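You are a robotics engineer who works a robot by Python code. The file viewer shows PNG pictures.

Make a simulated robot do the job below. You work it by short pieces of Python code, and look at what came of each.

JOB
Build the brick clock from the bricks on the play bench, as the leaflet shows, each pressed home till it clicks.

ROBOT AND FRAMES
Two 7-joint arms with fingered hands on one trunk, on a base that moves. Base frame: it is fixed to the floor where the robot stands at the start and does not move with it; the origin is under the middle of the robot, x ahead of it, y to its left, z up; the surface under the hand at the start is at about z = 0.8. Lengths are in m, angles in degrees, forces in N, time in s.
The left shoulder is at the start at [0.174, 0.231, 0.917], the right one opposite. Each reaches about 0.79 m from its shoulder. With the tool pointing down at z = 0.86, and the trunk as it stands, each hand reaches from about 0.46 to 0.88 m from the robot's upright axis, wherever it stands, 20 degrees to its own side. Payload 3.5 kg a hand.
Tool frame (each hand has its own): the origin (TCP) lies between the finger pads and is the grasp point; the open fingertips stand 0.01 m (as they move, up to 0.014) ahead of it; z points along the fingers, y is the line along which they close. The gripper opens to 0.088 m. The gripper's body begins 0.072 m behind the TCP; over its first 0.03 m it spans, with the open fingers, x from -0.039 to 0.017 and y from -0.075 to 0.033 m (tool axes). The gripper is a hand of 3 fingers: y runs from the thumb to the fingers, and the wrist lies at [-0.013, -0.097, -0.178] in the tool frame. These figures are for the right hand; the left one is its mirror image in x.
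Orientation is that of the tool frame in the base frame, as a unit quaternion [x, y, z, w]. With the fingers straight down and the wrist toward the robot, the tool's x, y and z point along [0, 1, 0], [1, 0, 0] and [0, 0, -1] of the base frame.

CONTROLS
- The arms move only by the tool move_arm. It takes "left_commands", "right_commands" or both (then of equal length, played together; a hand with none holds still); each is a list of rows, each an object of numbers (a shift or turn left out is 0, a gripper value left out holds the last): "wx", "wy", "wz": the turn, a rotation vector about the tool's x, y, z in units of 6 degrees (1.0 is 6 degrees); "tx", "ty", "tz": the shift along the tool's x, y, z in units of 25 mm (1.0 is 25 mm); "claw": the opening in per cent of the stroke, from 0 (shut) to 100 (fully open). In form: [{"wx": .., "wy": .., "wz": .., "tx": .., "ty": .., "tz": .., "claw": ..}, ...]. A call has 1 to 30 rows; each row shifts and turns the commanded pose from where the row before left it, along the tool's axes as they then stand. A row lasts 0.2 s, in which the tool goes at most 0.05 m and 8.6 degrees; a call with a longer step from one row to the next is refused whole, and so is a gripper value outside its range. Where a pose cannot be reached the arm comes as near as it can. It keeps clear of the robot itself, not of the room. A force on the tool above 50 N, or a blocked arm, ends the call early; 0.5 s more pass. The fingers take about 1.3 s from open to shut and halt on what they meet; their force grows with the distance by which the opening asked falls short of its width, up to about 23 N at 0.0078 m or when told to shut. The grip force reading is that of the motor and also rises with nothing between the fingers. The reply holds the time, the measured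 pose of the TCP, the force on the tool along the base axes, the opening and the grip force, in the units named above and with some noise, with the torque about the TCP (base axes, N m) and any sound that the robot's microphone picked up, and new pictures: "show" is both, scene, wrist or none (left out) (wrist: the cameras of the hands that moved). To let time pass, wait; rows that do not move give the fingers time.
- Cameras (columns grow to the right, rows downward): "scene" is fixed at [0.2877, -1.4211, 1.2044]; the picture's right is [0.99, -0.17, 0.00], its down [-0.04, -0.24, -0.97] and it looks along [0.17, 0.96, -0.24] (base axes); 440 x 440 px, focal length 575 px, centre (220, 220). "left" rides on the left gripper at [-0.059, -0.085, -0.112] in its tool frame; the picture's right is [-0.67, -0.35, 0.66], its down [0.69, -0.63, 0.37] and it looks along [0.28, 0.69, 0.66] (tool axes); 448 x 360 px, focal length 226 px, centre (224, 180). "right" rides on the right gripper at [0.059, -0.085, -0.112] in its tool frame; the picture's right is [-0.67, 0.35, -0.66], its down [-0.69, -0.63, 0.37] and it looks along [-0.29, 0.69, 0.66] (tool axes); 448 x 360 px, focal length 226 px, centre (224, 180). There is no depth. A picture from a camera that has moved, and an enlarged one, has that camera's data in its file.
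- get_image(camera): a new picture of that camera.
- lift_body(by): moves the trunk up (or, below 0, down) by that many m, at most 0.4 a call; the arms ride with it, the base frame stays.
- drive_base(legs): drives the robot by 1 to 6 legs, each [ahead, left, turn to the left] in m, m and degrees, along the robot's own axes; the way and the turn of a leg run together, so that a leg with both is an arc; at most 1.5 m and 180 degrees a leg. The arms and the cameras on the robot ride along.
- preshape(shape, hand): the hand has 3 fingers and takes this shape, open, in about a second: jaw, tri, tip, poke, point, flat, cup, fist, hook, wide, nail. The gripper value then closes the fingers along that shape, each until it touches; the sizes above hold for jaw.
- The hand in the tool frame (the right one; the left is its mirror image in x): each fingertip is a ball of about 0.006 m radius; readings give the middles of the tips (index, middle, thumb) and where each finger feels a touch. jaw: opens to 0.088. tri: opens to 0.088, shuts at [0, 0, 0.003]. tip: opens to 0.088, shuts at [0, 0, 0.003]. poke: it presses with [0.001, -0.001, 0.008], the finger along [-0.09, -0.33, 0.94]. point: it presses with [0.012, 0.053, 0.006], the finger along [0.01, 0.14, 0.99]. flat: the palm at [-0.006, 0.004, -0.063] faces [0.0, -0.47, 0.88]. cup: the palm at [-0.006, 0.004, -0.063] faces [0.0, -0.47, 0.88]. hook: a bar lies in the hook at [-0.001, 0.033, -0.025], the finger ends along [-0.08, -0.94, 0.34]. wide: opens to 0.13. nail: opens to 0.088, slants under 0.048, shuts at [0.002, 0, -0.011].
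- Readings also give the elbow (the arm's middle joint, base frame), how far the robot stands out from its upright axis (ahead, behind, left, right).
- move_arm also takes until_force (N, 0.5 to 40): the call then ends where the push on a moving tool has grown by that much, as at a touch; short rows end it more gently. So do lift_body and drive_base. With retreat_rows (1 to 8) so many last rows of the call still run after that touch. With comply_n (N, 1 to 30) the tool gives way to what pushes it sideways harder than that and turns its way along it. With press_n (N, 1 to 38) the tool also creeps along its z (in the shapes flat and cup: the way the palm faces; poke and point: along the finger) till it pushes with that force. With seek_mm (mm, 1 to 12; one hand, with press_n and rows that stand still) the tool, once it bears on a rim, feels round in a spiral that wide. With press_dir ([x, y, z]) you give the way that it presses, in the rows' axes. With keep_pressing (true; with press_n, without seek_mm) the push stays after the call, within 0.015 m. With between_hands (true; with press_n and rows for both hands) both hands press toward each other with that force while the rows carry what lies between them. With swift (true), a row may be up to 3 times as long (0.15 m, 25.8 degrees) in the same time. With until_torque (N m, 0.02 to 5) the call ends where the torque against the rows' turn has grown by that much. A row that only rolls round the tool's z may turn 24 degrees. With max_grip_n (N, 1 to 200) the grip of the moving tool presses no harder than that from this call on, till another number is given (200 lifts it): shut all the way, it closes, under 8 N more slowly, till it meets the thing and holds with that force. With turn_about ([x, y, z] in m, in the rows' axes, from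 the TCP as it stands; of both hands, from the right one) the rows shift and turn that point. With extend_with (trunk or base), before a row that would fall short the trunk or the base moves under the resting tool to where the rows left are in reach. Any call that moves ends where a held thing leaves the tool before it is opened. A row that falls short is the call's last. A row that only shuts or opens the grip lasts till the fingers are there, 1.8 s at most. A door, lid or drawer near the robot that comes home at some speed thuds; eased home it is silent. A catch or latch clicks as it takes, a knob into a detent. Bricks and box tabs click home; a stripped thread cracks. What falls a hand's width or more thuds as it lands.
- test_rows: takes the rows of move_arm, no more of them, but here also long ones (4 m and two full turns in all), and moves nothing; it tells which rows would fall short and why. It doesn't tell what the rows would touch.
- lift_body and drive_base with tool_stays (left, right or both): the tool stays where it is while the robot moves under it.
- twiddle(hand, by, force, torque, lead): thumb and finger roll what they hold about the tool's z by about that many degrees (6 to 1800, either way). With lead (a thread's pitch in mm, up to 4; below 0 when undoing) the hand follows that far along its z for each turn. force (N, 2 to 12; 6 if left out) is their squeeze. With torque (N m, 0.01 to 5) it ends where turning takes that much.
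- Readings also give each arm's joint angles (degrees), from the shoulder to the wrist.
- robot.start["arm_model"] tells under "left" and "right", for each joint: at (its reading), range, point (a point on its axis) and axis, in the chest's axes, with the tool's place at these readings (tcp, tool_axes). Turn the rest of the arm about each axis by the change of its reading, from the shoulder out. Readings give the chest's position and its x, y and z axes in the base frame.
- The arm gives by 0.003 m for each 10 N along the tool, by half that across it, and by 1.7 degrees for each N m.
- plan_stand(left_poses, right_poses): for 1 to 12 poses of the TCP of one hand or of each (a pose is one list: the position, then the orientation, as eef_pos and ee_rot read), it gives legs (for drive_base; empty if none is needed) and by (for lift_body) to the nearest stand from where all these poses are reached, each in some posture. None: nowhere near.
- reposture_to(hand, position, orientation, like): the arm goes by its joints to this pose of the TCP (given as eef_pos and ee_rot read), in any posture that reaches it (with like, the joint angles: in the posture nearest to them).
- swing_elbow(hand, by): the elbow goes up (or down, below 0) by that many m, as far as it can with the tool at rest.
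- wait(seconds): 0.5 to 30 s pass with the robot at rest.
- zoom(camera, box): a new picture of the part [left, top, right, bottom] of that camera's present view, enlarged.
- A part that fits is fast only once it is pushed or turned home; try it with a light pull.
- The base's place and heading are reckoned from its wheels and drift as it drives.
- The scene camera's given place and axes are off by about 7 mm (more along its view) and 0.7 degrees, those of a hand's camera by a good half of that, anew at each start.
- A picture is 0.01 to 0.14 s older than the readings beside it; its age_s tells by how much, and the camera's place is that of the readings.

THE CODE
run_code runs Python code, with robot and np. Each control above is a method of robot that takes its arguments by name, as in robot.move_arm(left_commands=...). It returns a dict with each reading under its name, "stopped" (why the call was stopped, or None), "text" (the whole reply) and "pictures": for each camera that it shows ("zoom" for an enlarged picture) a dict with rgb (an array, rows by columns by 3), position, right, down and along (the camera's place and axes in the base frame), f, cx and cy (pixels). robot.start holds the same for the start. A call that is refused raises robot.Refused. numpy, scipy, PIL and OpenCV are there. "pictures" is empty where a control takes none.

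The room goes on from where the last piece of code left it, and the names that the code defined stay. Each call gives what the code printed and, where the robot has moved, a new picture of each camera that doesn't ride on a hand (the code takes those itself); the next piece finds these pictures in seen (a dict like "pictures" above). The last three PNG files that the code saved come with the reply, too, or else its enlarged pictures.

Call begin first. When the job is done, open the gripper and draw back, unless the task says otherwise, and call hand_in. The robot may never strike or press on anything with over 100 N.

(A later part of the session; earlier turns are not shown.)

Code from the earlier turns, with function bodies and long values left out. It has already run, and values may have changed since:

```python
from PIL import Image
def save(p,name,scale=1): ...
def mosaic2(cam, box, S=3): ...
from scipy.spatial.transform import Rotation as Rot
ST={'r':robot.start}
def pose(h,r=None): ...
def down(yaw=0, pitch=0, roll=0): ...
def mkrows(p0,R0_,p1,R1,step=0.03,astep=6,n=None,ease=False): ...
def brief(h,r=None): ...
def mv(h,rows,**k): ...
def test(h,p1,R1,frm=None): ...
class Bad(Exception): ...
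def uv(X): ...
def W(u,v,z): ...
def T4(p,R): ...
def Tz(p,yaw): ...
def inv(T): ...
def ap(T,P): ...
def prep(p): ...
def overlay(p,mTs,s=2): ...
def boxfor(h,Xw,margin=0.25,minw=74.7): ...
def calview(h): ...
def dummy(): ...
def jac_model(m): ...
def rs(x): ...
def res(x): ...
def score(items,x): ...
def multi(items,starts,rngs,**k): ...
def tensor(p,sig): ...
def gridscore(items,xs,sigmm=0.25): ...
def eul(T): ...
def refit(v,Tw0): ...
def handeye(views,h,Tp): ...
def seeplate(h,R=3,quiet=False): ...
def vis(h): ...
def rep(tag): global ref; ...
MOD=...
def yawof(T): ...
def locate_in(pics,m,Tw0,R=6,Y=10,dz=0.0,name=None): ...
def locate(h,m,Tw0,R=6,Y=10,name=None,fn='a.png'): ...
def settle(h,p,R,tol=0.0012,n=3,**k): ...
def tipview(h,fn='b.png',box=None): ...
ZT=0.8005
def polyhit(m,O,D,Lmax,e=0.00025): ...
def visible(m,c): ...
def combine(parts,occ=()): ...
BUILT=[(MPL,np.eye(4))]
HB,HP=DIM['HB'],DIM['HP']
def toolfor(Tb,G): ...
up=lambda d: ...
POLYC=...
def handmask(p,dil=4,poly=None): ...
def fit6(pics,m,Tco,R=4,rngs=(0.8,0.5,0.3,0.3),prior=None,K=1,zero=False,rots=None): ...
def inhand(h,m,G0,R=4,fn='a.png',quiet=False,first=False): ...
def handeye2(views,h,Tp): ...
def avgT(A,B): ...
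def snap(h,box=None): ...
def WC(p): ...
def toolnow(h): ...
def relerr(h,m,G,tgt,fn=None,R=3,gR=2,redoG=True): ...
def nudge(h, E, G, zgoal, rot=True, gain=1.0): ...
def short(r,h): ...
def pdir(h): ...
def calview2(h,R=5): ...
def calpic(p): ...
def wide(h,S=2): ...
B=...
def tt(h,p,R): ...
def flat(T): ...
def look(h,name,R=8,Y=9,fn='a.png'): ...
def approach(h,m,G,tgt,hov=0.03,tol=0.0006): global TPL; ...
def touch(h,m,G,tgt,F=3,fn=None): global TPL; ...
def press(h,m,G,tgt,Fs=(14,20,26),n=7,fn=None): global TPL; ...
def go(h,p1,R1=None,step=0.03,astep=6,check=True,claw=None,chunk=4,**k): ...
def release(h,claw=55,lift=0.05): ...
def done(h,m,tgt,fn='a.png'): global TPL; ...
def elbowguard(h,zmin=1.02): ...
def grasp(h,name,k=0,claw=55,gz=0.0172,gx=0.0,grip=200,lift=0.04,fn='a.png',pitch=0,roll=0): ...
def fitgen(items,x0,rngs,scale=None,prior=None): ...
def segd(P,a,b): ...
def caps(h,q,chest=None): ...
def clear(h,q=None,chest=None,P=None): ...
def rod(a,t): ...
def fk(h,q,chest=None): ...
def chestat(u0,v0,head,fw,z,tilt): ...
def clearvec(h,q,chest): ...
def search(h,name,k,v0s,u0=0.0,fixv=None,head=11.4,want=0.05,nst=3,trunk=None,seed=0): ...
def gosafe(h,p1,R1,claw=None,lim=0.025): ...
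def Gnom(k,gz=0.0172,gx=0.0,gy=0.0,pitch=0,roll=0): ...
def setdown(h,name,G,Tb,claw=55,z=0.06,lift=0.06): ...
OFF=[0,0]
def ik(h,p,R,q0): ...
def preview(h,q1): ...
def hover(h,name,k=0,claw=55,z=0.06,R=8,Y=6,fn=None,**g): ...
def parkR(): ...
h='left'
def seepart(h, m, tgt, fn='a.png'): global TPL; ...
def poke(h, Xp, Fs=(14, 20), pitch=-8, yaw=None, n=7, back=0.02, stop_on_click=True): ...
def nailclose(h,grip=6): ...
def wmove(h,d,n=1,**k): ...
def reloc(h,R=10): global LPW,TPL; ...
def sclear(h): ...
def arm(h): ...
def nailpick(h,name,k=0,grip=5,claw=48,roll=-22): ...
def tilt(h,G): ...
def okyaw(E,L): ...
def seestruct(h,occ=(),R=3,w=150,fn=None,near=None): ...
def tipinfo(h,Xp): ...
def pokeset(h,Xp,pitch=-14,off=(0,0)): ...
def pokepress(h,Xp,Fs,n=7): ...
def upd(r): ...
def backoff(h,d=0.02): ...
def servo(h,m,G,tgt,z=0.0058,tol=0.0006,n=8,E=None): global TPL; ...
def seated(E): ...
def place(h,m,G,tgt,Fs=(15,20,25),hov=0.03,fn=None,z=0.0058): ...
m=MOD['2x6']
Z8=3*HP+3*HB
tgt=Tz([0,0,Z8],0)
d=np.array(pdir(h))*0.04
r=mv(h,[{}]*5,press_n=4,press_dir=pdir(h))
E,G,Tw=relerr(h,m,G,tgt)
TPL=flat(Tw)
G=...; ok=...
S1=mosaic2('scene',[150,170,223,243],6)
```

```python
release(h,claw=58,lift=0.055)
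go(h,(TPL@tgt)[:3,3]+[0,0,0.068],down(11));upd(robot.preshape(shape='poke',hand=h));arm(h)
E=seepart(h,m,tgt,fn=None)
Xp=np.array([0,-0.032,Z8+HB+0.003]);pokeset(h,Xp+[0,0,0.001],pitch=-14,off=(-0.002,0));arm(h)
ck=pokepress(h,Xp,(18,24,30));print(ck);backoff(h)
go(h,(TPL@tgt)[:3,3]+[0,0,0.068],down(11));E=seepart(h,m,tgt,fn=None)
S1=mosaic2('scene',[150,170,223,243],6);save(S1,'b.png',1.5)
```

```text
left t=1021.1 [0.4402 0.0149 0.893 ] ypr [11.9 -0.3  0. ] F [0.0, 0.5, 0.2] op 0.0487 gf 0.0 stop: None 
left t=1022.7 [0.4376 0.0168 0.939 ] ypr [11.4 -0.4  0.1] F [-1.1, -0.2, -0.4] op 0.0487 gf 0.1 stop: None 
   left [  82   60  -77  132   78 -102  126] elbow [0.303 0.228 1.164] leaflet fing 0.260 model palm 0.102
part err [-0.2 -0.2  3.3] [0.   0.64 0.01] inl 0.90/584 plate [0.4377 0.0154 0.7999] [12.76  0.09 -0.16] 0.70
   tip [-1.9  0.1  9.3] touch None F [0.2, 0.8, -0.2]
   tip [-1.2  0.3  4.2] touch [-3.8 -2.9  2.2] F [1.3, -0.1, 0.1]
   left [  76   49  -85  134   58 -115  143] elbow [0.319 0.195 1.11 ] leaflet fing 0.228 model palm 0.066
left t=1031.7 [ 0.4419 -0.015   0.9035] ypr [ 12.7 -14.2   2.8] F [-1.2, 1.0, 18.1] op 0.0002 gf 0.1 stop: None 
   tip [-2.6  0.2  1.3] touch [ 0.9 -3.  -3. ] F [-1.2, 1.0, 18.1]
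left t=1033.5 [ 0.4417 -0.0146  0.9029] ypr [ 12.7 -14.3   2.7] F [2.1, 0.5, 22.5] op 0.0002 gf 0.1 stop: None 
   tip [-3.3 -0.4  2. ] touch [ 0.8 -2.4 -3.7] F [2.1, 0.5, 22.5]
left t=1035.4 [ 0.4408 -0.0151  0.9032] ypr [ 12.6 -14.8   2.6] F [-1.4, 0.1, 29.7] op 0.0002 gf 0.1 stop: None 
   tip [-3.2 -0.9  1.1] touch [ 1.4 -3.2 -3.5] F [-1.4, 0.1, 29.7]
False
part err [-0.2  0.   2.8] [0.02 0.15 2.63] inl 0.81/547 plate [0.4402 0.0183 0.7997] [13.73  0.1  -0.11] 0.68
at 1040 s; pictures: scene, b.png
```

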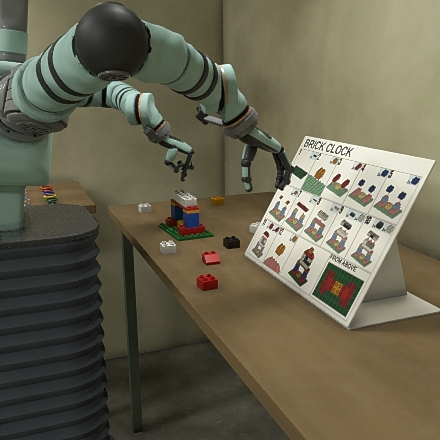

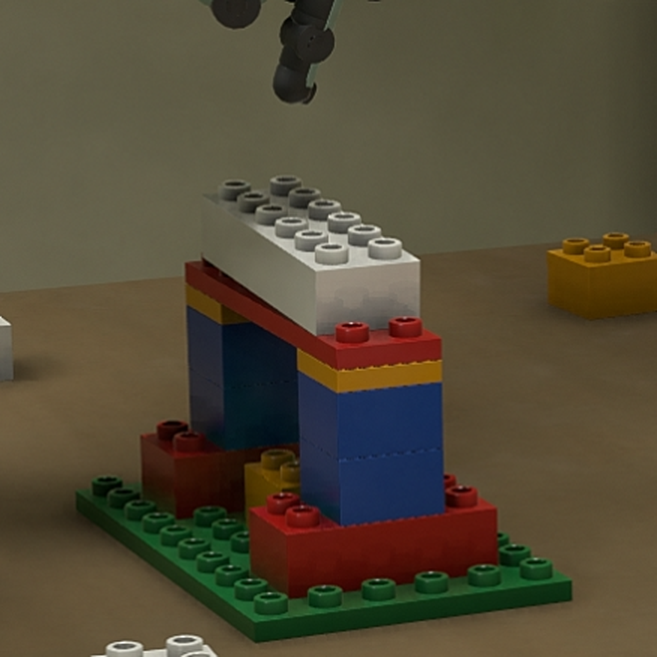

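```python
Xp=np.array([0,0.032,Z8+HB+0.004]);pokeset(h,Xp+[0,0,0.001],pitch=-12,off=(-0.002,0));arm(h)
ck=pokepress(h,Xp,(18,26,32));print(ck);backoff(h)
go(h,(TPL@tgt)[:3,3]+[0,0,0.068],down(11));E=seepart(h,m,tgt,fn=None)
S1=mosaic2('scene',[150,170,223,243],6);save(S1,'b.png',1.5)
```

```text
tip [-2.5 -0.4 11.4] touch None F [-0.4, -0.6, 0.8]
   tip [-4.5  0.   4.3] touch [-6.8 -0.1  2.1] F [0.5, 0.2, 2.6]
   left [  70   63  -81  138   53 -104  133] elbow [0.274 0.253 1.127] leaflet fing 0.290 model palm 0.068
left t=1045.9 [0.4284 0.0503 0.9071] ypr [ 14.1 -12.1   2.7] F [-2.2, 2.0, 16.9] op 0.0002 gf 0.1 stop: None 
   tip [-3.5  0.3  2.4] touch [ 1.1 -1.  -0.8] F [-2.2, 2.0, 16.9]
left t=1047.5 [0.4281 0.0509 0.904 ] ypr [ 14.1 -12.5   3. ] F [-2.2, 4.0, 25.2] op 0.0002 gf 0.0 stop: None 
   tip [-3.3  0.7  0.7] touch [-0.1 -1.2 -4. ] F [-2.2, 4.0, 25.2]
left t=1049.2 [0.428  0.0509 0.9036] ypr [ 14.1 -12.6   2.9] F [-1.5, 4.3, 31.7] op 0.0002 gf 0.1 stop: None 
   tip [-3.6  0.8  0.8] touch [ 0.7 -1.6 -5.1] F [-1.5, 4.3, 31.7]
False
part err [-0.2 -0.2  1.1] [ 0.01 -0.05 -0.64] inl 0.89/606 plate [0.4389 0.0173 0.7994] [14.03  0.11 -0.22] 0.71
at 1053 s; pictures: scene, b.png
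```

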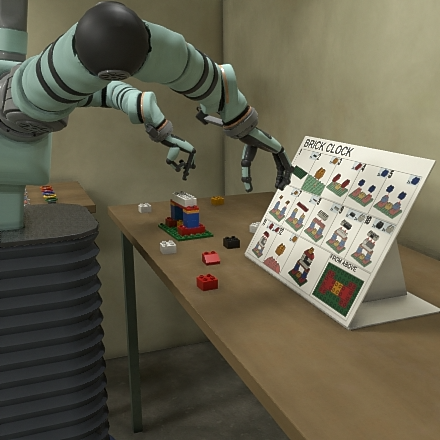

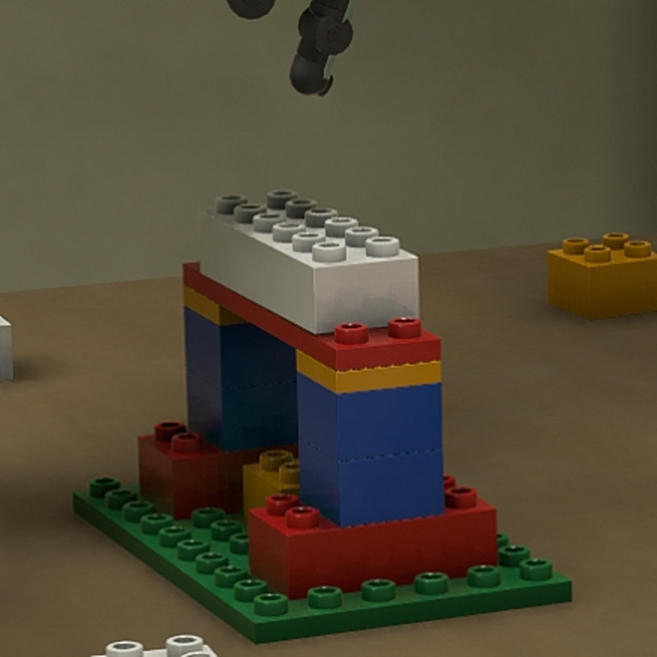

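```python
Xp=np.array([0,-0.016,Z8+HB+0.001]);pokeset(h,Xp+[0,0,0.001],pitch=-12,off=(-0.002,0));arm(h)
ck=pokepress(h,Xp,(22,29,35));print(ck);backoff(h)
go(h,(TPL@tgt)[:3,3]+[0,0,0.068],down(11));E=seepart(h,m,tgt,fn=None)
S1=mosaic2('scene',[150,170,223,243],6);save(S1,'b.png',1.5)
```

```text
tip [-1.9  0.1  8. ] touch None F [0.5, -0.7, -0.1]
   tip [-1.9 -0.1  4.3] touch [-3.7 -3.5  1.4] F [0.5, 1.0, 1.5]
   left [  75   52  -83  134   59 -113  141] elbow [0.311 0.208 1.116] leaflet fing 0.242 model palm 0.065
  >> heard: click
left t=1060.6 [0.4403 0.0021 0.9042] ypr [ 14.1 -12.3   2.8] F [1.1, 1.2, 21.0] op 0.0002 gf 0.0 stop: None ['heard: click']
   tip [-1.1 -1.1  3.9] touch [ 2.8 -3.8 -0.5] F [1.1, 1.2, 21.0]
True
part err [-0.2 -0.2  0.7] [-0.02  0.21  0.01] inl 0.90/592 plate [0.438  0.0148 0.8006] [13.64  0.14 -0.22] 0.73
at 1064 s; pictures: scene, b.png
```

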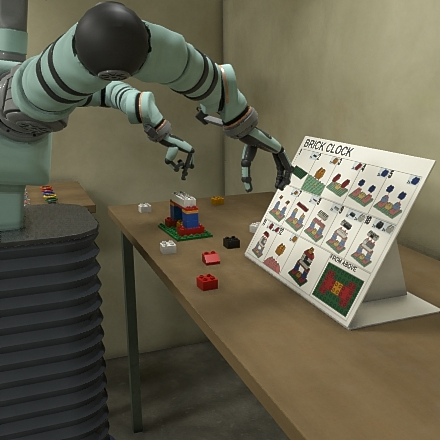

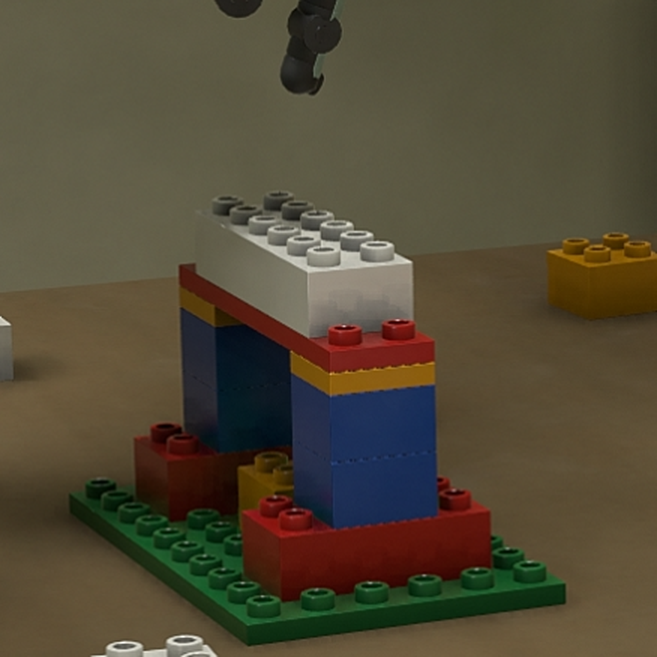

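```python
BUILT.append((m,tgt));Z9=Z8+HB
def gosafe(h,p1,R1,claw=None,lim=0.025):
    p0,R0_=pose(h);p1=np.array(p1,float)
    t=test(h,p1,R1)
    if 'every row is in reach' not in t['text']: raise Bad('NOT REACHABLE '+t['text'])
    rows=mkrows(p0,R0_,p1,R1,0.015,3.5);mn=1
    if claw is not None:
        for x in rows: x['claw']=claw
    for i in range(0,len(rows),2):
        r=mv(h,rows[i:i+2])
        if r['stopped']: brief(h);raise Bad(r['stopped'])
        c=clear(h)
        if r[h+'_elbow'][2]<1.02 and i%4==0: elbowguard(h)
        if c[0][1]<lim or c[1][1]<0.008 or sclear(h)[1]<0.02: arm(h);raise Bad('too near')
    arm(h)
def hover(h,name,k=0,claw=55,z=0.06,R=8,Y=6,fn=None,**g):
    p,Rr=toolfor(B[name][1],Gnom(k,**g))
    gosafe(h,p+[0,0,z],Rr,claw=claw);mv(h,[dict(claw=claw)]);return look(h,name,R,Y,fn)
def seated(E): return np.hypot(*E[:2,3])<0.0007 and E[2,3]<0.0044 and abs(eul(E)[0])<0.9 and np.degrees(Rot.from_matrix(E[:3,:3]).magnitude())<3
def place(h,m,G,tgt,Fs=(15,20,25),hov=0.03,fn=None,side=0.0):
    global TPL
    t2=T4([0,side,0],np.eye(3))@tgt
    go(h,*toolfor(TPL@up(hov)@t2,G),step=0.02);upd(robot.wait(seconds=0.5));arm(h)
    G,inf=inhand(h,m,G,first=True,fn=None)
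    E,G,Tw=relerr(h,m,G,t2,R=4,redoG=False);TPL=flat(Tw)
    if side and np.hypot(*E[:2,3])>0.001:
        nudge(h,E,G,0.027);E,G,Tw=relerr(h,m,G,t2,redoG=False);TPL=flat(Tw)
    nudge(h,E,G,0.009)
    E,G,Tw=relerr(h,m,G,tgt);TPL=flat(Tw)
    E,G=servo(h,m,G,tgt,E=E)
    E,G=touch(h,m,G,tgt)
    for i in range(3):
        if E[2,3]>0.0036 and np.hypot(*E[:2,3])<0.0009:
            ok,E,G=press(h,m,G,tgt,Fs=(6,),n=5)
        if seated(E) and E[2,3]<0.004: break
        print('not seated, again');nudge(h,E,G,E[2,3]+0.003,rot=False)
        E,G,Tw=relerr(h,m,G,tgt)
        if Tw[2,3]-ZT>0.0018 and E[2,3]<0.0046: raise Bad('model lifts along')
        E,G=servo(h,m,G,tgt,tol=0.0005,E=E);E,G=touch(h,m,G,tgt)
    if not seated(E): raise Bad('not seated')
    arm(h)
    ok,E,G=press(h,m,G,tgt,Fs=Fs,fn=fn)
    return ok,E,G
h='left'
gosafe(h,W(0.55,-0.11,0.97),down(20));upd(robot.preshape(shape='jaw',hand=h))
hover(h,'whiteA',claw=55,R=8,Y=6,fn='a.png')
G=grasp(h,'whiteA',claw=55,lift=0.06,fn=None)
gosafe(h,W(0.57,-0.11,0.96),down(14))
m=MOD['2x2'];tgt=Tz([0,0.032,Z9],0)
ok,E,G=place(h,m,G,tgt,Fs=(15,20));print(ok)
if ok: release(h);done(h,m,tgt,fn=None)
```

```text
left [  88   45  -74  101   83 -101  117] elbow [0.346 0.153 1.165] leaflet cam 0.187 model flange 0.147
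   left [ 83  27 -77  74  71 -93 118] elbow [0.36  0.074 1.109] leaflet cam 0.083 model flange 0.099
loc whiteA [ 0.6267 -0.0295  0.8012] uv [ 0.6096 -0.1485] yaw 30.1 n 327 inl 0.98
loc whiteA [ 0.6253 -0.0291  0.801 ] uv [ 0.6082 -0.1479] yaw 30.0 n 295 inl 0.99
loc whiteA [ 0.6274 -0.0289  0.7999] uv [ 0.6104 -0.1481] yaw 30.1 n 209 inl 0.92
left t=1080.3 [ 0.6281 -0.0293  0.8181] ypr [29.8  0.  -0.3] F [-0.6, -0.1, -0.2] op 0.0226 gf 23.4 stop: None 
   left [ 79  22 -80  67  64 -85 116] elbow [0.351 0.06  1.082] leaflet cam 0.070 model wrist 0.066
left t=1083.2 [ 0.6268 -0.0304  0.8798] ypr [29.8  0.  -0.3] F [-1.0, -0.2, 0.2] op 0.0221 gf 22.7 stop: None 
    left_mean force: [-0.12, -0.11, 0.26] | left_ft_torque: [0.02, -0.04, -0.02] | left_fingertips: [[-0.0039, 0.0179, 0.0027], [0.0109, 0.0175, 0.0028], [0.0008, -0.0201, 0.0018]] | left_touch: [[-0.004, 0.0145, 0.0031], [0.0102, 0.0152, 0.003], [0.001, -0.0169, 0.0023]]
inhand [ 0.8 -1.3 17.1] rot [-1.1   0.72  0.06] n 232 inl 0.98 score 188
   left [ 86  44 -73  97  78 -92 106] elbow [0.341 0.153 1.155] leaflet cam 0.180 model flange 0.141
   left [ 78  66 -75 134  75 -96 121] elbow [0.279 0.258 1.166] leaflet fing 0.287 model palm 0.080
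inhand [ 0.6 -1.2 17.2] rot [-1.37  0.58  0.39] n 233 inl 0.99 score 201
err mm [ 0.1 -1.7 30.5] ypr [-0.07  0.13 -0.4 ] | G [ 0.6 -1.2 17.2] inl 0.00/0 | plate [0.4378 0.0161 0.8003] [13.81  0.18 -0.14] inl 0.73/4676
err mm [-0.5 -0.   9.3] ypr [0.01 0.07 0.16] | G [ 0.6 -1.3 17.2] inl 0.99/235 | plate [0.4382 0.0165 0.801 ] [13.66  0.22 -0.14] inl 0.73/4124
err mm [ 0.2 -0.5  6. ] ypr [-0.03  0.08  0.15] | G [ 0.6 -1.3 17.2] inl 0.00/0 | plate [0.4372 0.0168 0.8014] [13.68  0.2  -0.18] inl 0.76/3987
left t=1092.9 [0.4327 0.046  0.9158] ypr [12.2 -0.3 -0.5] F [0.3, 0.4, -0.7] op 0.022 gf 22.9 stop: stopped in row 6 (left hand): the force on the tool changed by as much as was asked; the commanded pose now lies on the row's line, as far along as the tool got 
err mm [0.1 0.1 3.3] ypr [-0.22 -0.16  0.87] | G [ 0.8 -1.4 17.2] inl 0.99/229 | plate [0.4376 0.0156 0.7995] [13.36  0.18 -0.2 ] inl 0.77/3817
   left [ 74  64 -76 133  69 -96 121] elbow [0.274 0.251 1.15 ] leaflet fing 0.284 model palm 0.054
  >> heard: click
left t=1094.5 [0.4325 0.046  0.9123] ypr [12.3 -0.5 -0.5] F [-0.1, 1.7, 14.0] op 0.0227 gf 22.6 stop: None ['heard: click']
err mm [-0.2 -0.   0.3] ypr [-0.24  0.31  0.17] | G [ 0.8 -1.9 15.7] inl 1.00/216 | plate [0.4376 0.0156 0.8001] [13.37  0.2  -0.12] inl 0.77/3729
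True
left t=1098.2 [0.433  0.0461 0.9132] ypr [12.2 -0.2 -0.5] F [-0.4, -0.3, 0.0] op 0.048 gf 0.1 stop: None 
left t=1099.6 [0.4322 0.0458 0.9598] ypr [12.2 -0.3 -0.5] F [-0.2, 1.2, 0.2] op 0.048 gf 0.0 stop: None 
plate [0.4377 0.0159 0.8002] [13.34  0.17 -0.12] inl 0.71
at 1100 s; pictures: scene, a.png
```

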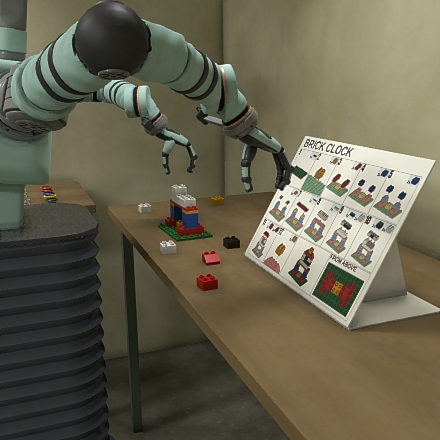

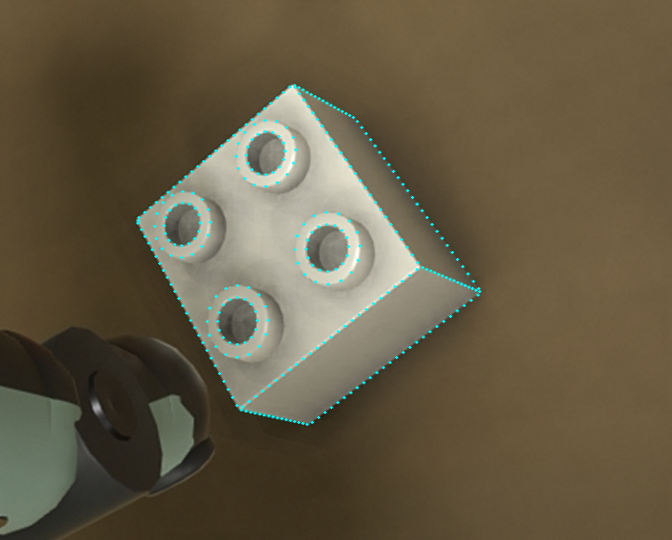

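```python
def parkL(): 
    p,R=pose('left');gosafe('left',[p[0]+0.02,p[1],max(p[2],1.01)],down(11));gosafe('left',W(0.47,0.17,1.02),down(11))
parkL()
h='right';gosafe(h,W(0.48,-0.30,0.98),down(11),claw=55);gosafe(h,W(0.56,-0.235,0.92),down(11))
look(h,'black22',R=8,Y=6,fn='b.png')
hover(h,'black24',claw=55,R=8,Y=6,fn='a.png')
G=grasp(h,'black24',claw=55,lift=0.06,fn='c.png')
```

```text
left [ 87  68 -70 131  88 -98 115] elbow [0.279 0.252 1.206] leaflet fing 0.290 model palm 0.131
   left [ 69 101 -62 121  91 -62  64] elbow [0.125 0.329 1.24 ] leaflet cam 0.485 model palm 0.232
   right [ 92  58 -82 123  82 -93 120] elbow [ 0.321 -0.591  1.212] leaflet fing 0.066 model cam 0.213
   right [ 88  39 -82  95  74 -85 108] elbow [ 0.356 -0.51   1.156] leaflet palm 0.064 model cam 0.129
loc black22 [ 0.5336 -0.1444  0.8008] uv [ 0.4963 -0.2436] yaw 10.3 n 304 inl 0.77
   right [ 84  35 -82  83  68 -76 100] elbow [ 0.356 -0.494  1.132] leaflet flange 0.045 model cam 0.110
loc black24 [ 0.6359 -0.1198  0.8005] uv [ 0.6013 -0.2389] yaw 11.9 n 444 inl 0.80
loc black24 [ 0.6337 -0.1201  0.8007] uv [ 0.5992 -0.2388] yaw 11.8 n 418 inl 0.87
loc black24 [ 0.6345 -0.1198  0.8004] uv [ 0.6    -0.2387] yaw 12.0 n 294 inl 0.94
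loc black24 [ 0.6338 -0.1199  0.8002] uv [ 0.5993 -0.2386] yaw 11.9 n 317 inl 0.86
right t=1130.6 [ 0.6351 -0.1206  0.8181] ypr [11.9 -0.1 -0.2] F [-0.6, -0.6, 0.1] op 0.0227 gf 23.1 stop: None 
   right [ 79  31 -85  76  61 -69  99] elbow [ 0.356 -0.481  1.095] leaflet flange 0.028 model cam 0.076
right t=1133.4 [ 0.6373 -0.1217  0.8777] ypr [11.9 -0.  -0.3] F [-1.2, 0.6, -0.2] op 0.0224 gf 23.2 stop: None 
    right_mean force: [0.27, 0.11, -0.42] | right_ft_torque: [0.02, -0.05, 0.02] | right_fingertips: [[0.0038, 0.0185, 0.003], [-0.0089, 0.0174, 0.003], [-0.0004, -0.02, 0.0021]] | right_touch: [[0.0042, 0.0157, 0.003], [-0.0094, 0.0143, 0.0033], [-0.0007, -0.0173, 0.0014]]
inhand [ 0.7 -1.1 17.9] rot [ 1.25  0.48 -0.17] n 329 inl 0.94 score 240
at 1133 s; pictures: scene, b.png, a.png, c.png
```

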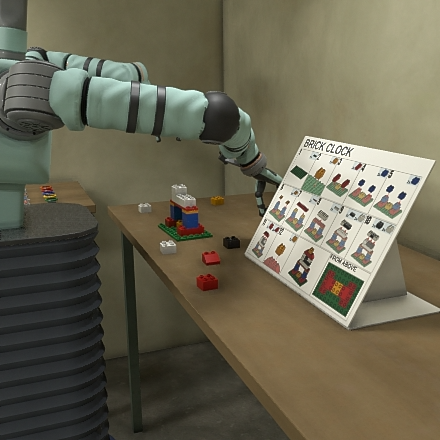

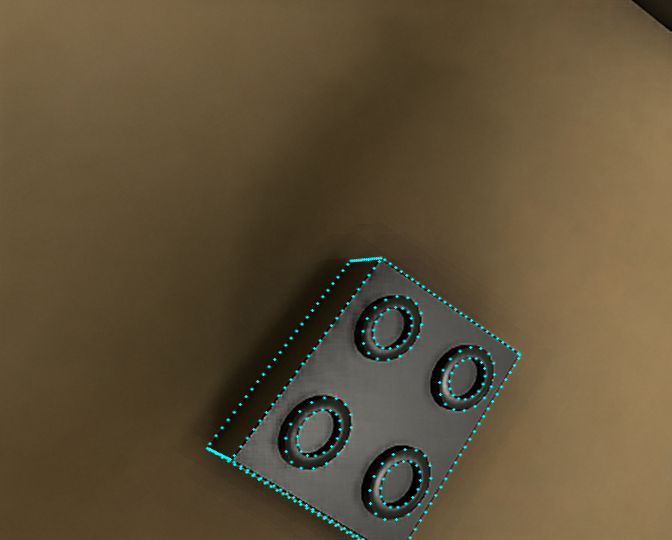

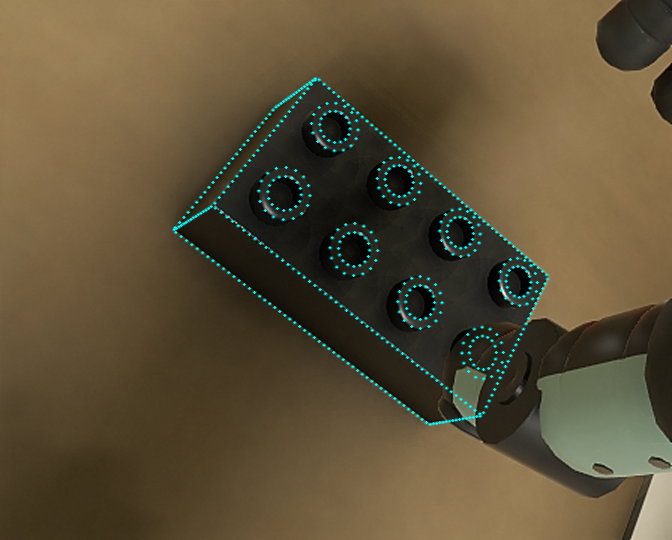

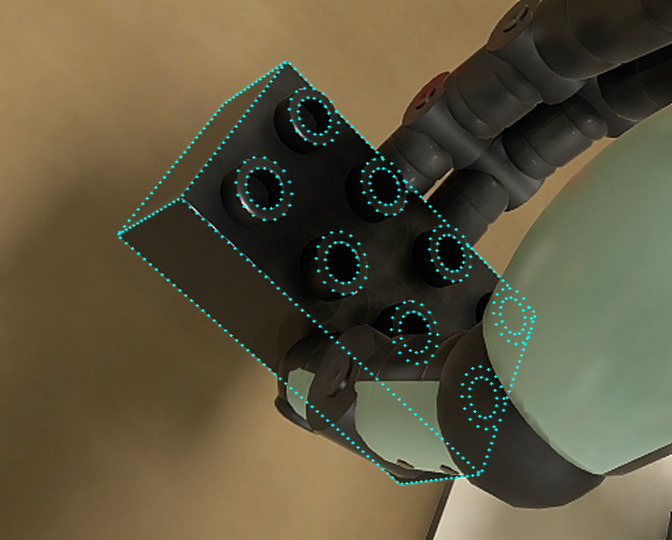

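```python
NB=[]
def inhand(h,m,G0,R=4,fn='a.png',quiet=False,first=False):
    tool=toolnow(h);p=handmask(snap(h,boxfor(h,ap(tool@G0,m['P']),0.3)),dil=1.5,poly=POLYC if ST['r'][h+'_opening']<0.04 else POLYC[1:14])
    rots=[(0,0,0)]+([(a,b,c) for a,b,c in [(4,0,0),(-4,0,0),(0,4,0),(0,-4,0),(0,0,3),(0,0,-3)]] if first else [])
    mm=combine([(m,np.eye(4))],[(q,inv(tool@G0)@TPL@T) for q,T in NB]) if NB else m
    T,inf=fit6([p],mm,inv(WC(p))@p['tool']@G0,R=R,rngs=(1.0,0.7,0.5,0.3,0.3),K=6 if first else 2,zero=True,rots=rots)
    G=inv(p['tool'])@WC(p)@T
    if not quiet: print('inhand',(G[:3,3]*1e3).round(1),'rot',eul(G@inv(T4([0,0,0],G0[:3,:3].round()))),'n',inf['n'],'inl %.2f'%inf['inl'],'score %.0f'%inf['score'])
    if fn: Image.fromarray(overlay(p,[(mm,T)],1.5)).save(fn)
    return G,inf
gosafe(h,W(0.55,-0.19,0.96),down(12))
m=MOD['2x4'];tgt=Tz([0,-0.016,Z9],0);NB=[BUILT[-1]]
ok,E,G=place(h,m,G,tgt,Fs=(20,26),hov=0.034,side=-0.003,fn=1);print(ok)
```

```text
right [ 94  35 -81  94  81 -91 112] elbow [ 0.364 -0.48   1.18 ] leaflet palm 0.115 model cam 0.153
   right [ 101   19  -85  101   87 -103  137] elbow [ 0.366 -0.389  1.186] leaflet upper 0.238 model palm 0.075
inhand [ 0.6 -1.2 18. ] rot [0.14 1.28 0.61] n 318 inl 0.92 score 237
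err mm [-1.8  1.3 33.8] ypr [0.98 0.8  1.1 ] | G [ 0.6 -1.2 18. ] inl 0.00/0 | plate [0.4381 0.0148 0.8014] [13.54  0.04  0.17] inl 0.76/4603
err mm [ 0.8 -0.3 27.4] ypr [ 0.02 -0.35 -0.01] | G [ 0.6 -1.2 18. ] inl 0.00/0 | plate [0.4377 0.0147 0.8005] [13.44  0.1   0.14] inl 0.78/4370
err mm [ 0.  -2.5  9.1] ypr [-0.14 -0.02 -0.28] | G [ 0.5 -1.1 18. ] inl 0.91/265 | plate [0.4387 0.0159 0.8004] [13.4   0.12  0.17] inl 0.79/3685
err mm [-0.2 -0.6  5.7] ypr [-0.11 -0.03 -0.26] | G [ 0.5 -1.1 18. ] inl 0.00/0 | plate [0.4383 0.0154 0.8011] [13.39  0.09  0.1 ] inl 0.82/3489
right t=1144.0 [ 0.4438 -0.0019  0.918 ] ypr [13.5 -0.9 -1. ] F [0.8, 1.0, 1.5] op 0.0216 gf 22.8 stop: stopped in row 7 (right hand): the force on the tool changed by as much as was asked; the commanded pose now lies on the row's line, as far along as the tool got 
err mm [ 0.3 -0.2  3.2] ypr [-0.21 -0.18 -0.26] | G [ 0.8 -1.3 17.8] inl 0.92/265 | plate [0.4385 0.0147 0.8007] [13.24  0.11  0.1 ] inl 0.81/3435
   right [  98   16  -88   98   83 -103  138] elbow [ 0.367 -0.378  1.168] leaflet upper 0.230 model palm 0.046
right t=1145.6 [ 0.4424 -0.0001  0.9155] ypr [13.5 -1.  -1.1] F [1.2, -1.0, 19.6] op 0.0225 gf 22.5 stop: None 
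err mm [ 0.4 -0.3  2.4] ypr [-0.21 -0.4  -0.16] | G [ 0.5 -1.1 16.3] inl 0.92/202 | plate [0.4377 0.0158 0.8005] [13.19 -0.05  0.14] inl 0.82/3348
  >> heard: click
right t=1147.2 [ 0.443  -0.0007  0.9124] ypr [13.6 -0.8 -1. ] F [1.9, -0.9, 24.7] op 0.0233 gf 22.8 stop: None ['heard: click']
err mm [ 0.5 -0.3 -0.6] ypr [-0.17  0.11 -0.26] | G [ 0.4 -1.1 15.7] inl 0.92/202 | plate [0.4379 0.0151 0.8007] [13.27  0.11  0.15] inl 0.82/3273
True
at 1147 s; pictures: scene, a.png, b.png
```

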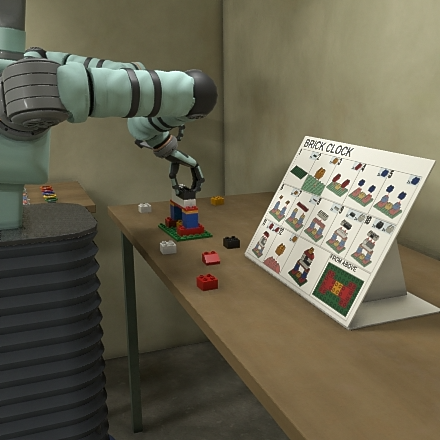

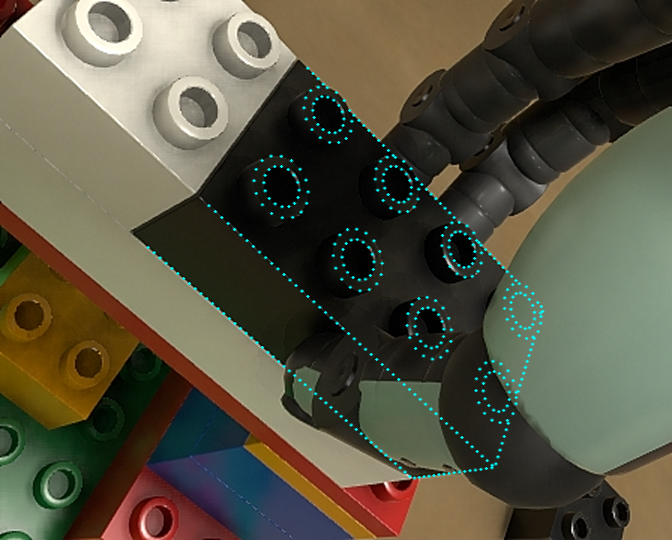

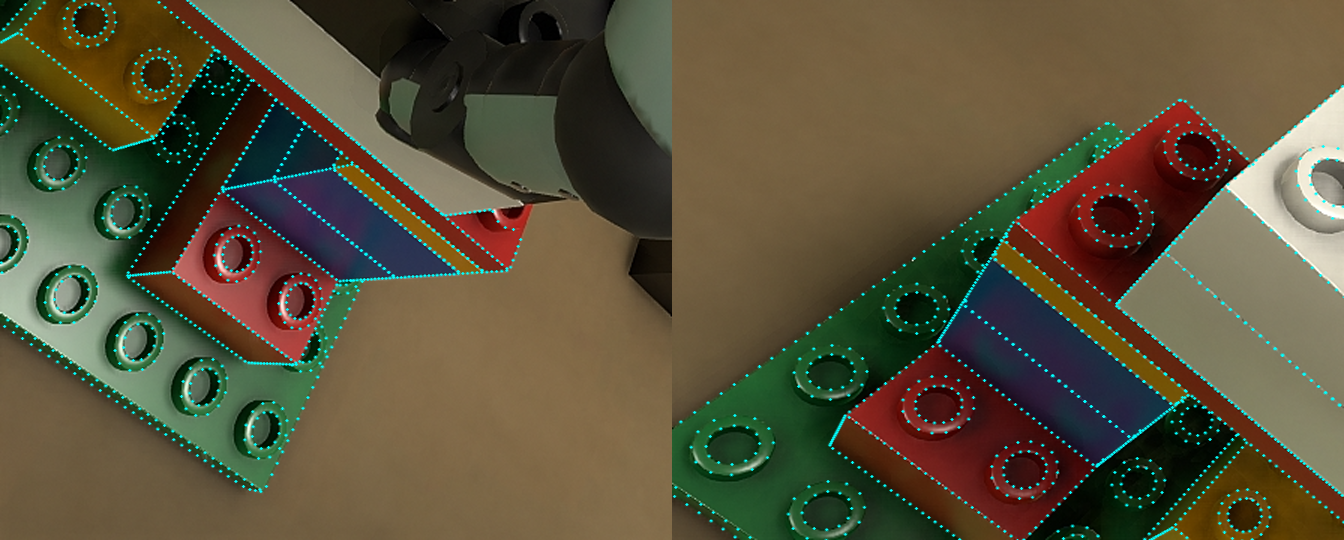

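```python
release(h);done(h,m,tgt,fn=None);NB=[];Z10=Z9+HB
gosafe(h,W(0.46,-0.17,0.985),down(11));gosafe(h,W(0.49,-0.245,0.95),down(11))
hover(h,'black22',claw=55,R=5,Y=6)
G=grasp(h,'black22',claw=55,lift=0.06,fn=None)
gosafe(h,W(0.48,-0.22,0.98),down(12))
m=MOD['2x2'];tgt=Tz([0,0,Z10],0)
ok,E,G=place(h,m,G,tgt,Fs=(15,20),hov=0.03);print(ok)
if ok: release(h);done(h,m,tgt,fn='a.png')
```

```text
right t=1150.7 [ 0.4436 -0.0013  0.9143] ypr [13.6 -0.8 -1. ] F [-0.9, 0.6, 0.2] op 0.0476 gf 0.1 stop: None 
right t=1152.2 [0.442  0.0003 0.9581] ypr [13.6 -0.7 -1.1] F [0.0, -0.8, -0.3] op 0.0476 gf 0.1 stop: None 
plate [0.4381 0.0157 0.8009] [13.34  0.11  0.1 ] inl 0.75
   right [ 101   35  -83  111   90 -103  134] elbow [ 0.365 -0.468  1.215] leaflet fing 0.165 model palm 0.121
   right [ 92  46 -83 114  79 -95 123] elbow [ 0.348 -0.541  1.185] leaflet fing 0.078 model cam 0.141
   right [ 84  42 -86 108  68 -91 124] elbow [ 0.35  -0.525  1.138] leaflet fing 0.065 model cam 0.080
loc black22 [ 0.5325 -0.1443  0.8003] uv [ 0.4952 -0.2432] yaw 10.5 n 309 inl 0.97
loc black22 [ 0.5335 -0.1451  0.8009] uv [ 0.4961 -0.2443] yaw 10.4 n 289 inl 0.96
loc black22 [ 0.5333 -0.1449  0.8004] uv [ 0.4959 -0.244 ] yaw 10.5 n 201 inl 0.96
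loc black22 [ 0.5324 -0.1442  0.7999] uv [ 0.4951 -0.2431] yaw 10.5 n 200 inl 0.94
right t=1167.9 [ 0.5331 -0.1442  0.8174] ypr [10.6 -0.1 -0.2] F [-1.2, 0.4, 0.2] op 0.023 gf 22.8 stop: None 
   right [ 77  38 -89 103  58 -86 123] elbow [ 0.347 -0.522  1.095] leaflet palm 0.055 model cam 0.048
right t=1170.7 [ 0.5342 -0.1462  0.8768] ypr [10.6 -0.1 -0.2] F [0.6, 0.1, 0.4] op 0.0224 gf 22.8 stop: None 
    right_mean force: [0.29, 0.08, -0.31] | right_ft_torque: [0.01, -0.02, 0.0] | right_fingertips: [[0.0038, 0.0167, 0.0037], [-0.0099, 0.0173, 0.0038], [0.0006, -0.0205, 0.0021]] | right_touch: [[0.0039, 0.0138, 0.003], [-0.0101, 0.0143, 0.0025], [0.0004, -0.0172, 0.0023]]
inhand [-1.2 -1.2 16.9] rot [ 0.41 -0.71  0.06] n 218 inl 0.97 score 174
   right [  96   44  -81  115   86 -100  127] elbow [ 0.353 -0.52   1.204] leaflet fing 0.115 model palm 0.147
   right [ 102   17  -83   98   89 -104  137] elbow [ 0.362 -0.375  1.194] leaflet upper 0.242 model palm 0.081
inhand [-1.2 -1.4 16.7] rot [-0.03 -0.7   0.41] n 205 inl 0.99 score 171
err mm [-1.8 -1.3 30.4] ypr [0.71 0.71 0.24] | G [-1.2 -1.4 16.7] inl 0.00/0 | plate [0.4385 0.0163 0.8013] [13.34  0.08  0.12] inl 0.72/5159
err mm [-0.2 -0.6  8.9] ypr [ 0.24 -0.05 -0.25] | G [-1.2 -1.4 16.7] inl 0.98/214 | plate [0.4383 0.0154 0.8009] [13.33  0.08  0.11] inl 0.76/4333
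err mm [1.1 0.3 6.1] ypr [ 0.18 -0.03 -0.25] | G [-1.2 -1.4 16.7] inl 0.00/0 | plate [0.4388 0.0154 0.8007] [13.35  0.12  0.12] inl 0.77/4277
err mm [-0.7 -0.   5.7] ypr [ 0.25 -0.07 -0.24] | G [-1.2 -1.4 16.7] inl 0.00/0 | plate [0.4382 0.0154 0.8006] [13.39  0.04  0.09] inl 0.77/4105
err mm [0.1 0.  6. ] ypr [ 0.21 -0.03 -0.23] | G [-1.2 -1.4 16.7] inl 0.98/212 | plate [0.4384 0.015  0.8002] [13.41  0.12  0.12] inl 0.77/4167
right t=1181.4 [0.4406 0.0166 0.9362] ypr [13.6 -0.3  0.5] F [0.1, 1.0, -0.9] op 0.0223 gf 23.1 stop: stopped in row 7 (right hand): the force on the tool changed by as much as was asked; the commanded pose now lies on the row's line, as far along as the tool got 
err mm [ 0.1 -0.   3.2] ypr [-0.08  0.23 -0.32] | G [-1.3 -1.5 16.7] inl 0.97/213 | plate [0.4386 0.016  0.8008] [13.63  0.08  0.06] inl 0.78/4087
   right [ 100   14  -85   96   85 -103  138] elbow [ 0.365 -0.367  1.176] leaflet upper 0.235 model palm 0.054
  >> heard: click
right t=1182.9 [0.4405 0.0178 0.9303] ypr [13.5 -0.5  0.9] F [-1.0, -0.6, 16.2] op 0.0224 gf 22.8 stop: None ['heard: click']
err mm [-0.9  0.9  1. ] ypr [0.01 0.37 0.71] | G [-0.5 -2.6 14.2] inl 0.94/191 | plate [0.4386 0.0168 0.8002] [13.63  0.06  0.12] inl 0.77/3904
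True
right t=1186.1 [0.4411 0.017  0.9315] ypr [13.6 -0.3  0.6] F [0.4, 0.5, -0.2] op 0.0481 gf 0.0 stop: None 
right t=1187.4 [0.4398 0.0159 0.9803] ypr [13.6 -0.3  0.6] F [-0.6, -0.2, -0.2] op 0.0485 gf 0.1 stop: None 
plate [0.439  0.0169 0.8004] [14.52  0.02  0.07] inl 0.69
at 1188 s; pictures: scene, a.png
```

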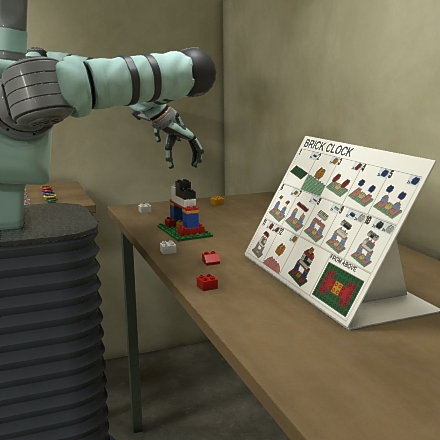

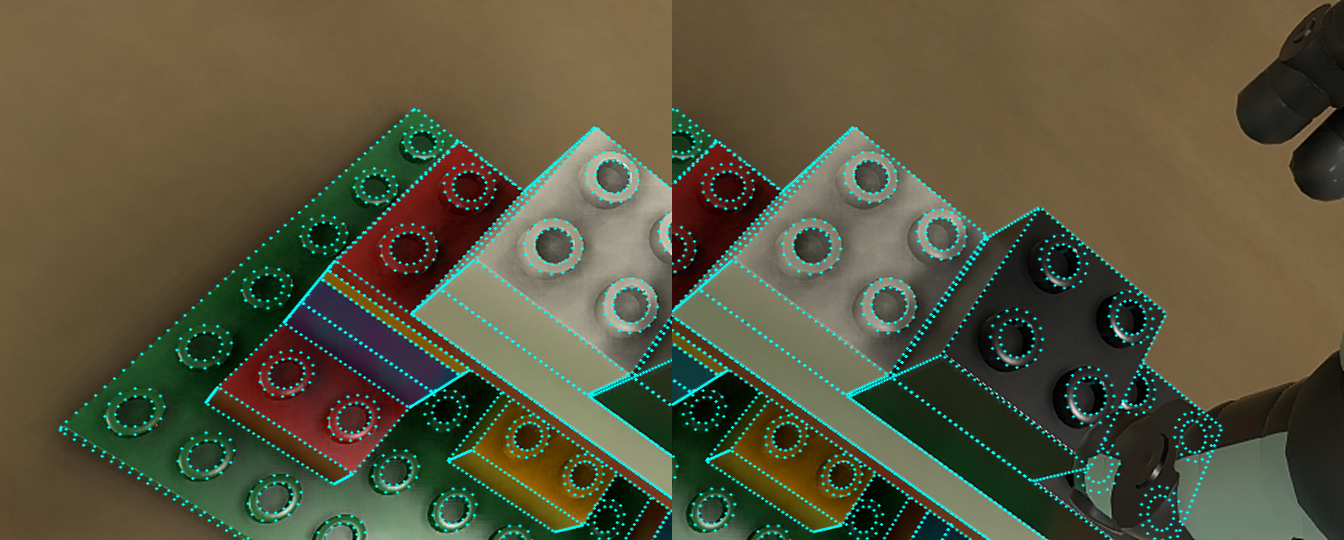

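```python
import inspect
print({k:(v[0],np.round(uv(v[1][:3,3]),3)) for k,v in B.items()})
print(len(BUILT),NB,OFF,Z10,HB)
```

```text
{'redB': ('2x4', array([0.585, 0.067, 0.8  ])), 'blueB': ('2x2', array([0.673, 0.116, 0.8  ])), 'blueC': ('2x2', array([0.706, 0.013, 0.8  ])), 'white26': ('2x6', array([ 0.699, -0.078,  0.8  ])), 'yB': ('2x2', array([0.631, 0.209, 0.8  ])), 'ypA': ('p2x2', array([ 0.619, -0.016,  0.8  ])), 'ypB': ('p2x2', array([0.513, 0.194, 0.8  ])), 'slopeA': ('slope', array([0.499, 0.088, 0.8  ])), 'blueA': ('2x2', array([0.403, 0.068, 0.8  ])), 'rp': ('p2x8', array([ 0.714, -0.214,  0.8  ])), 'whiteA': ('2x2', array([ 0.61 , -0.148,  0.8  ])), 'blueD': ('2x2', array([ 0.41 , -0.505,  0.8  ])), 'red22': ('2x2', array([ 0.349, -0.475,  0.8  ])), 'whiteC': ('2x2', array([0.393, 0.202, 0.8  ])), 'redA': ('2x4', array([ 0.338, -0.304,  0.8  ])), 'whiteB': ('2x2', array([ 0.344, -0.219,  0.8  ])), 'black24': ('2x4', array([ 0.599, -0.239,  0.8  ])), 'black22': ('2x2', array([ 0.495, -0.243,  0.8  ])), 'slopeB': ('slope', array([ 0.408, -0.338,  0.8  ]))}
15 [] [0, 0] 0.1152 0.0192
at 1188 s; pictures: none, as the robot has not moved
```

```python
r=robot.get_image(camera='scene')
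Image.fromarray(r['pictures']['scene']['rgb']).resize((880,880),Image.LANCZOS).save('s.png')
arm('right');arm('left');brief('right');brief('left')
```

```text
   right [ 105   17  -82   97   91 -105  137] elbow [ 0.362 -0.373  1.208] leaflet upper 0.251 model palm 0.080
   left [ 69 102 -62 121  91 -62  65] elbow [0.126 0.33  1.24 ] leaflet cam 0.487 model palm 0.233
right t=1187.9 [0.4399 0.0158 0.98  ] ypr [13.6 -0.3  0.6] F [0.5, 0.5, -0.5] op 0.0485 gf 0.0 stop: None 
left t=1187.9 [0.4283 0.2599 1.019 ] ypr [11.2 -0.2 -0.1] F [0.3, -0.3, 0.1] op 0.048 gf 0.1 stop: None
at 1188 s; pictures: s.png
```

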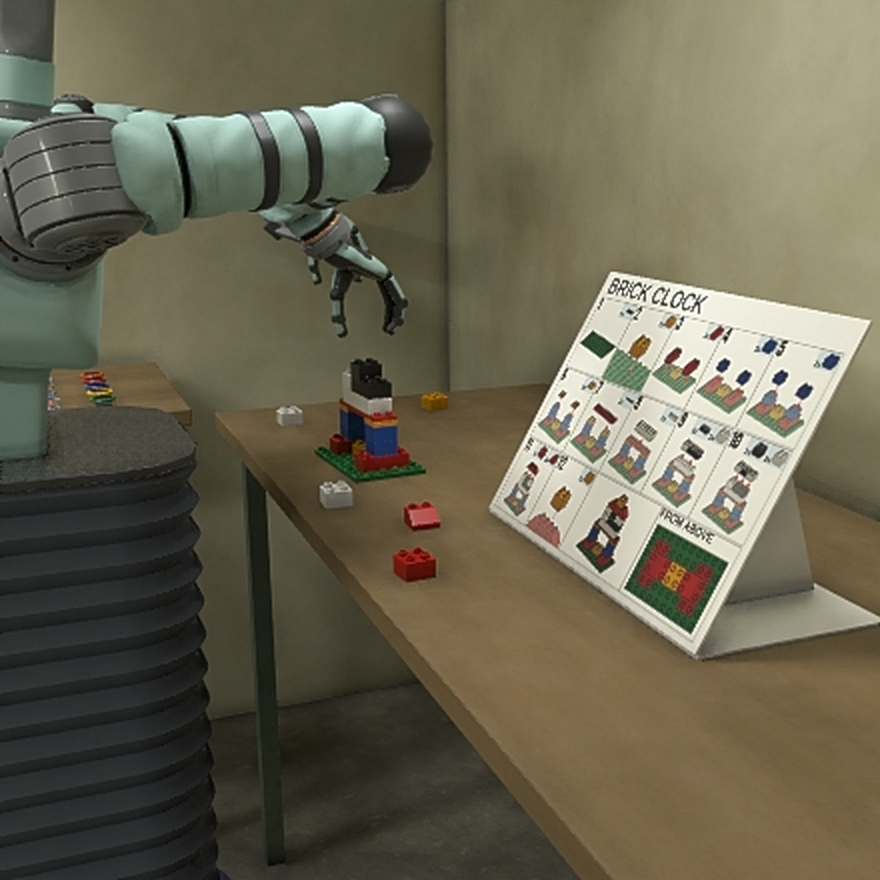

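```python
p=mosaic2('scene',[245,190,405,330],6);save(p,'l.png',1.3);dummy()
print(ST['r']['chest position'])
for n in ['whiteB','whiteC','red22']:
    for h in ['right','left']:
        pp,Rr=toolfor(B[n][1],Gnom(0));print(n,eul(B[n][1]));tt(h,pp,Rr)
```

```text
[0.0426, -0.1871, 1.1598]
whiteB [ 8.31  0.   -0.  ]
right [ 0.38  -0.149  0.818] every row is in reach
whiteB [ 8.31  0.   -0.  ]
left [ 0.38  -0.149  0.818] left hand would fall short: row 5, 6, 7, 8, 9, 10, 11, 12 (row 5: the arm would meet the other arm; short by 0.026 m and 0.0 degrees; another posture of the arm reaches the last pose; with extend_with the robot looks for a place from which the rows are in reach)
whiteC [-77.4   0.   -0. ]
right [0.347 0.273 0.818] right hand would fall short: row 4, 5, 6, 7, 8, 9, 10, 11, 12 (row 4: the arm would meet the robot's body; short by 0.023 m and 7.0 degrees; no clear posture reaches the last pose from here; it does with the base 0.0 m ahead and 0.3 to the left and the trunk moved by -0.15; with extend_with the robot looks for a place from which
whiteC [-77.4   0.   -0. ]
left [0.347 0.273 0.818] every row is in reach
red22 [16.63  0.   -0.  ]
right [ 0.434 -0.4    0.818] every row is in reach
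red22 [16.63  0.   -0.  ]
left [ 0.434 -0.4    0.818] left hand would fall short: row 5, 6, 7, 8, 9, 10, 11, 12, 13, 14, 15, 16, 17, 18 (row 5: the arm would meet the other arm; short by 0.026 m and 0.0 degrees; no clear posture reaches the last pose from here; it does with the base 0.0 m ahead and -0.1 to the left; it does with the tool turned by [-29.0, -9.0, 0.0] degrees about t
at 1188 s; pictures: scene, l.png, a.png
```

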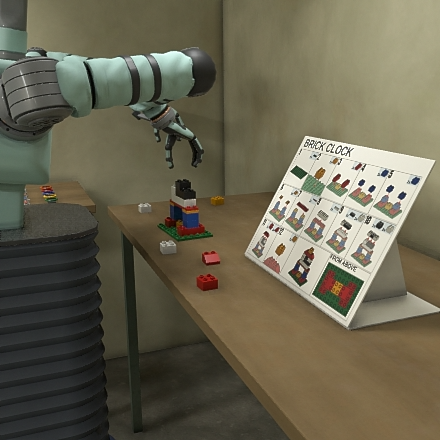

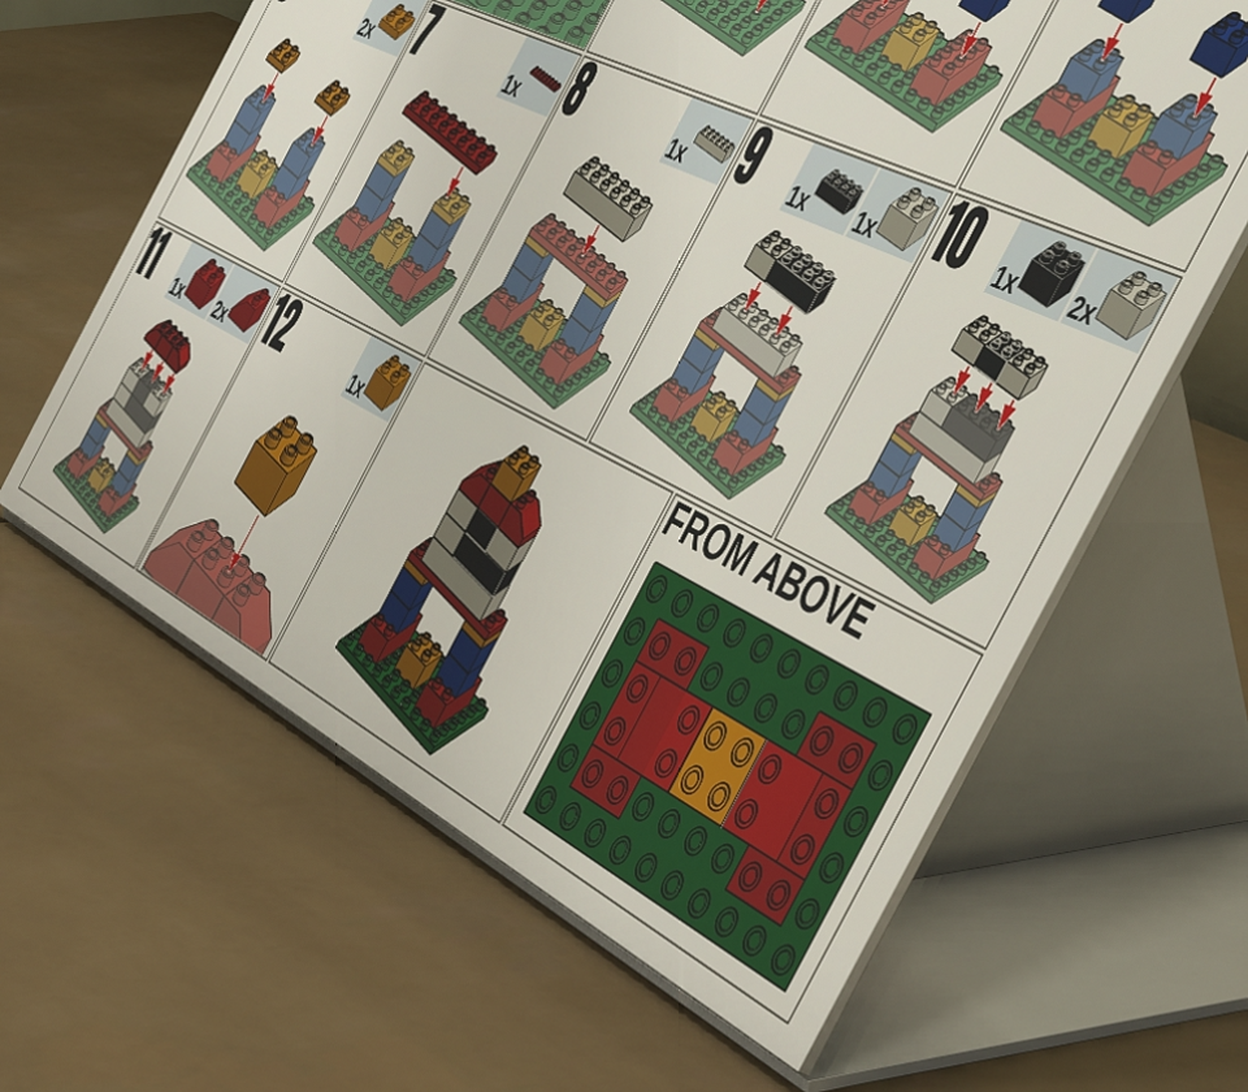

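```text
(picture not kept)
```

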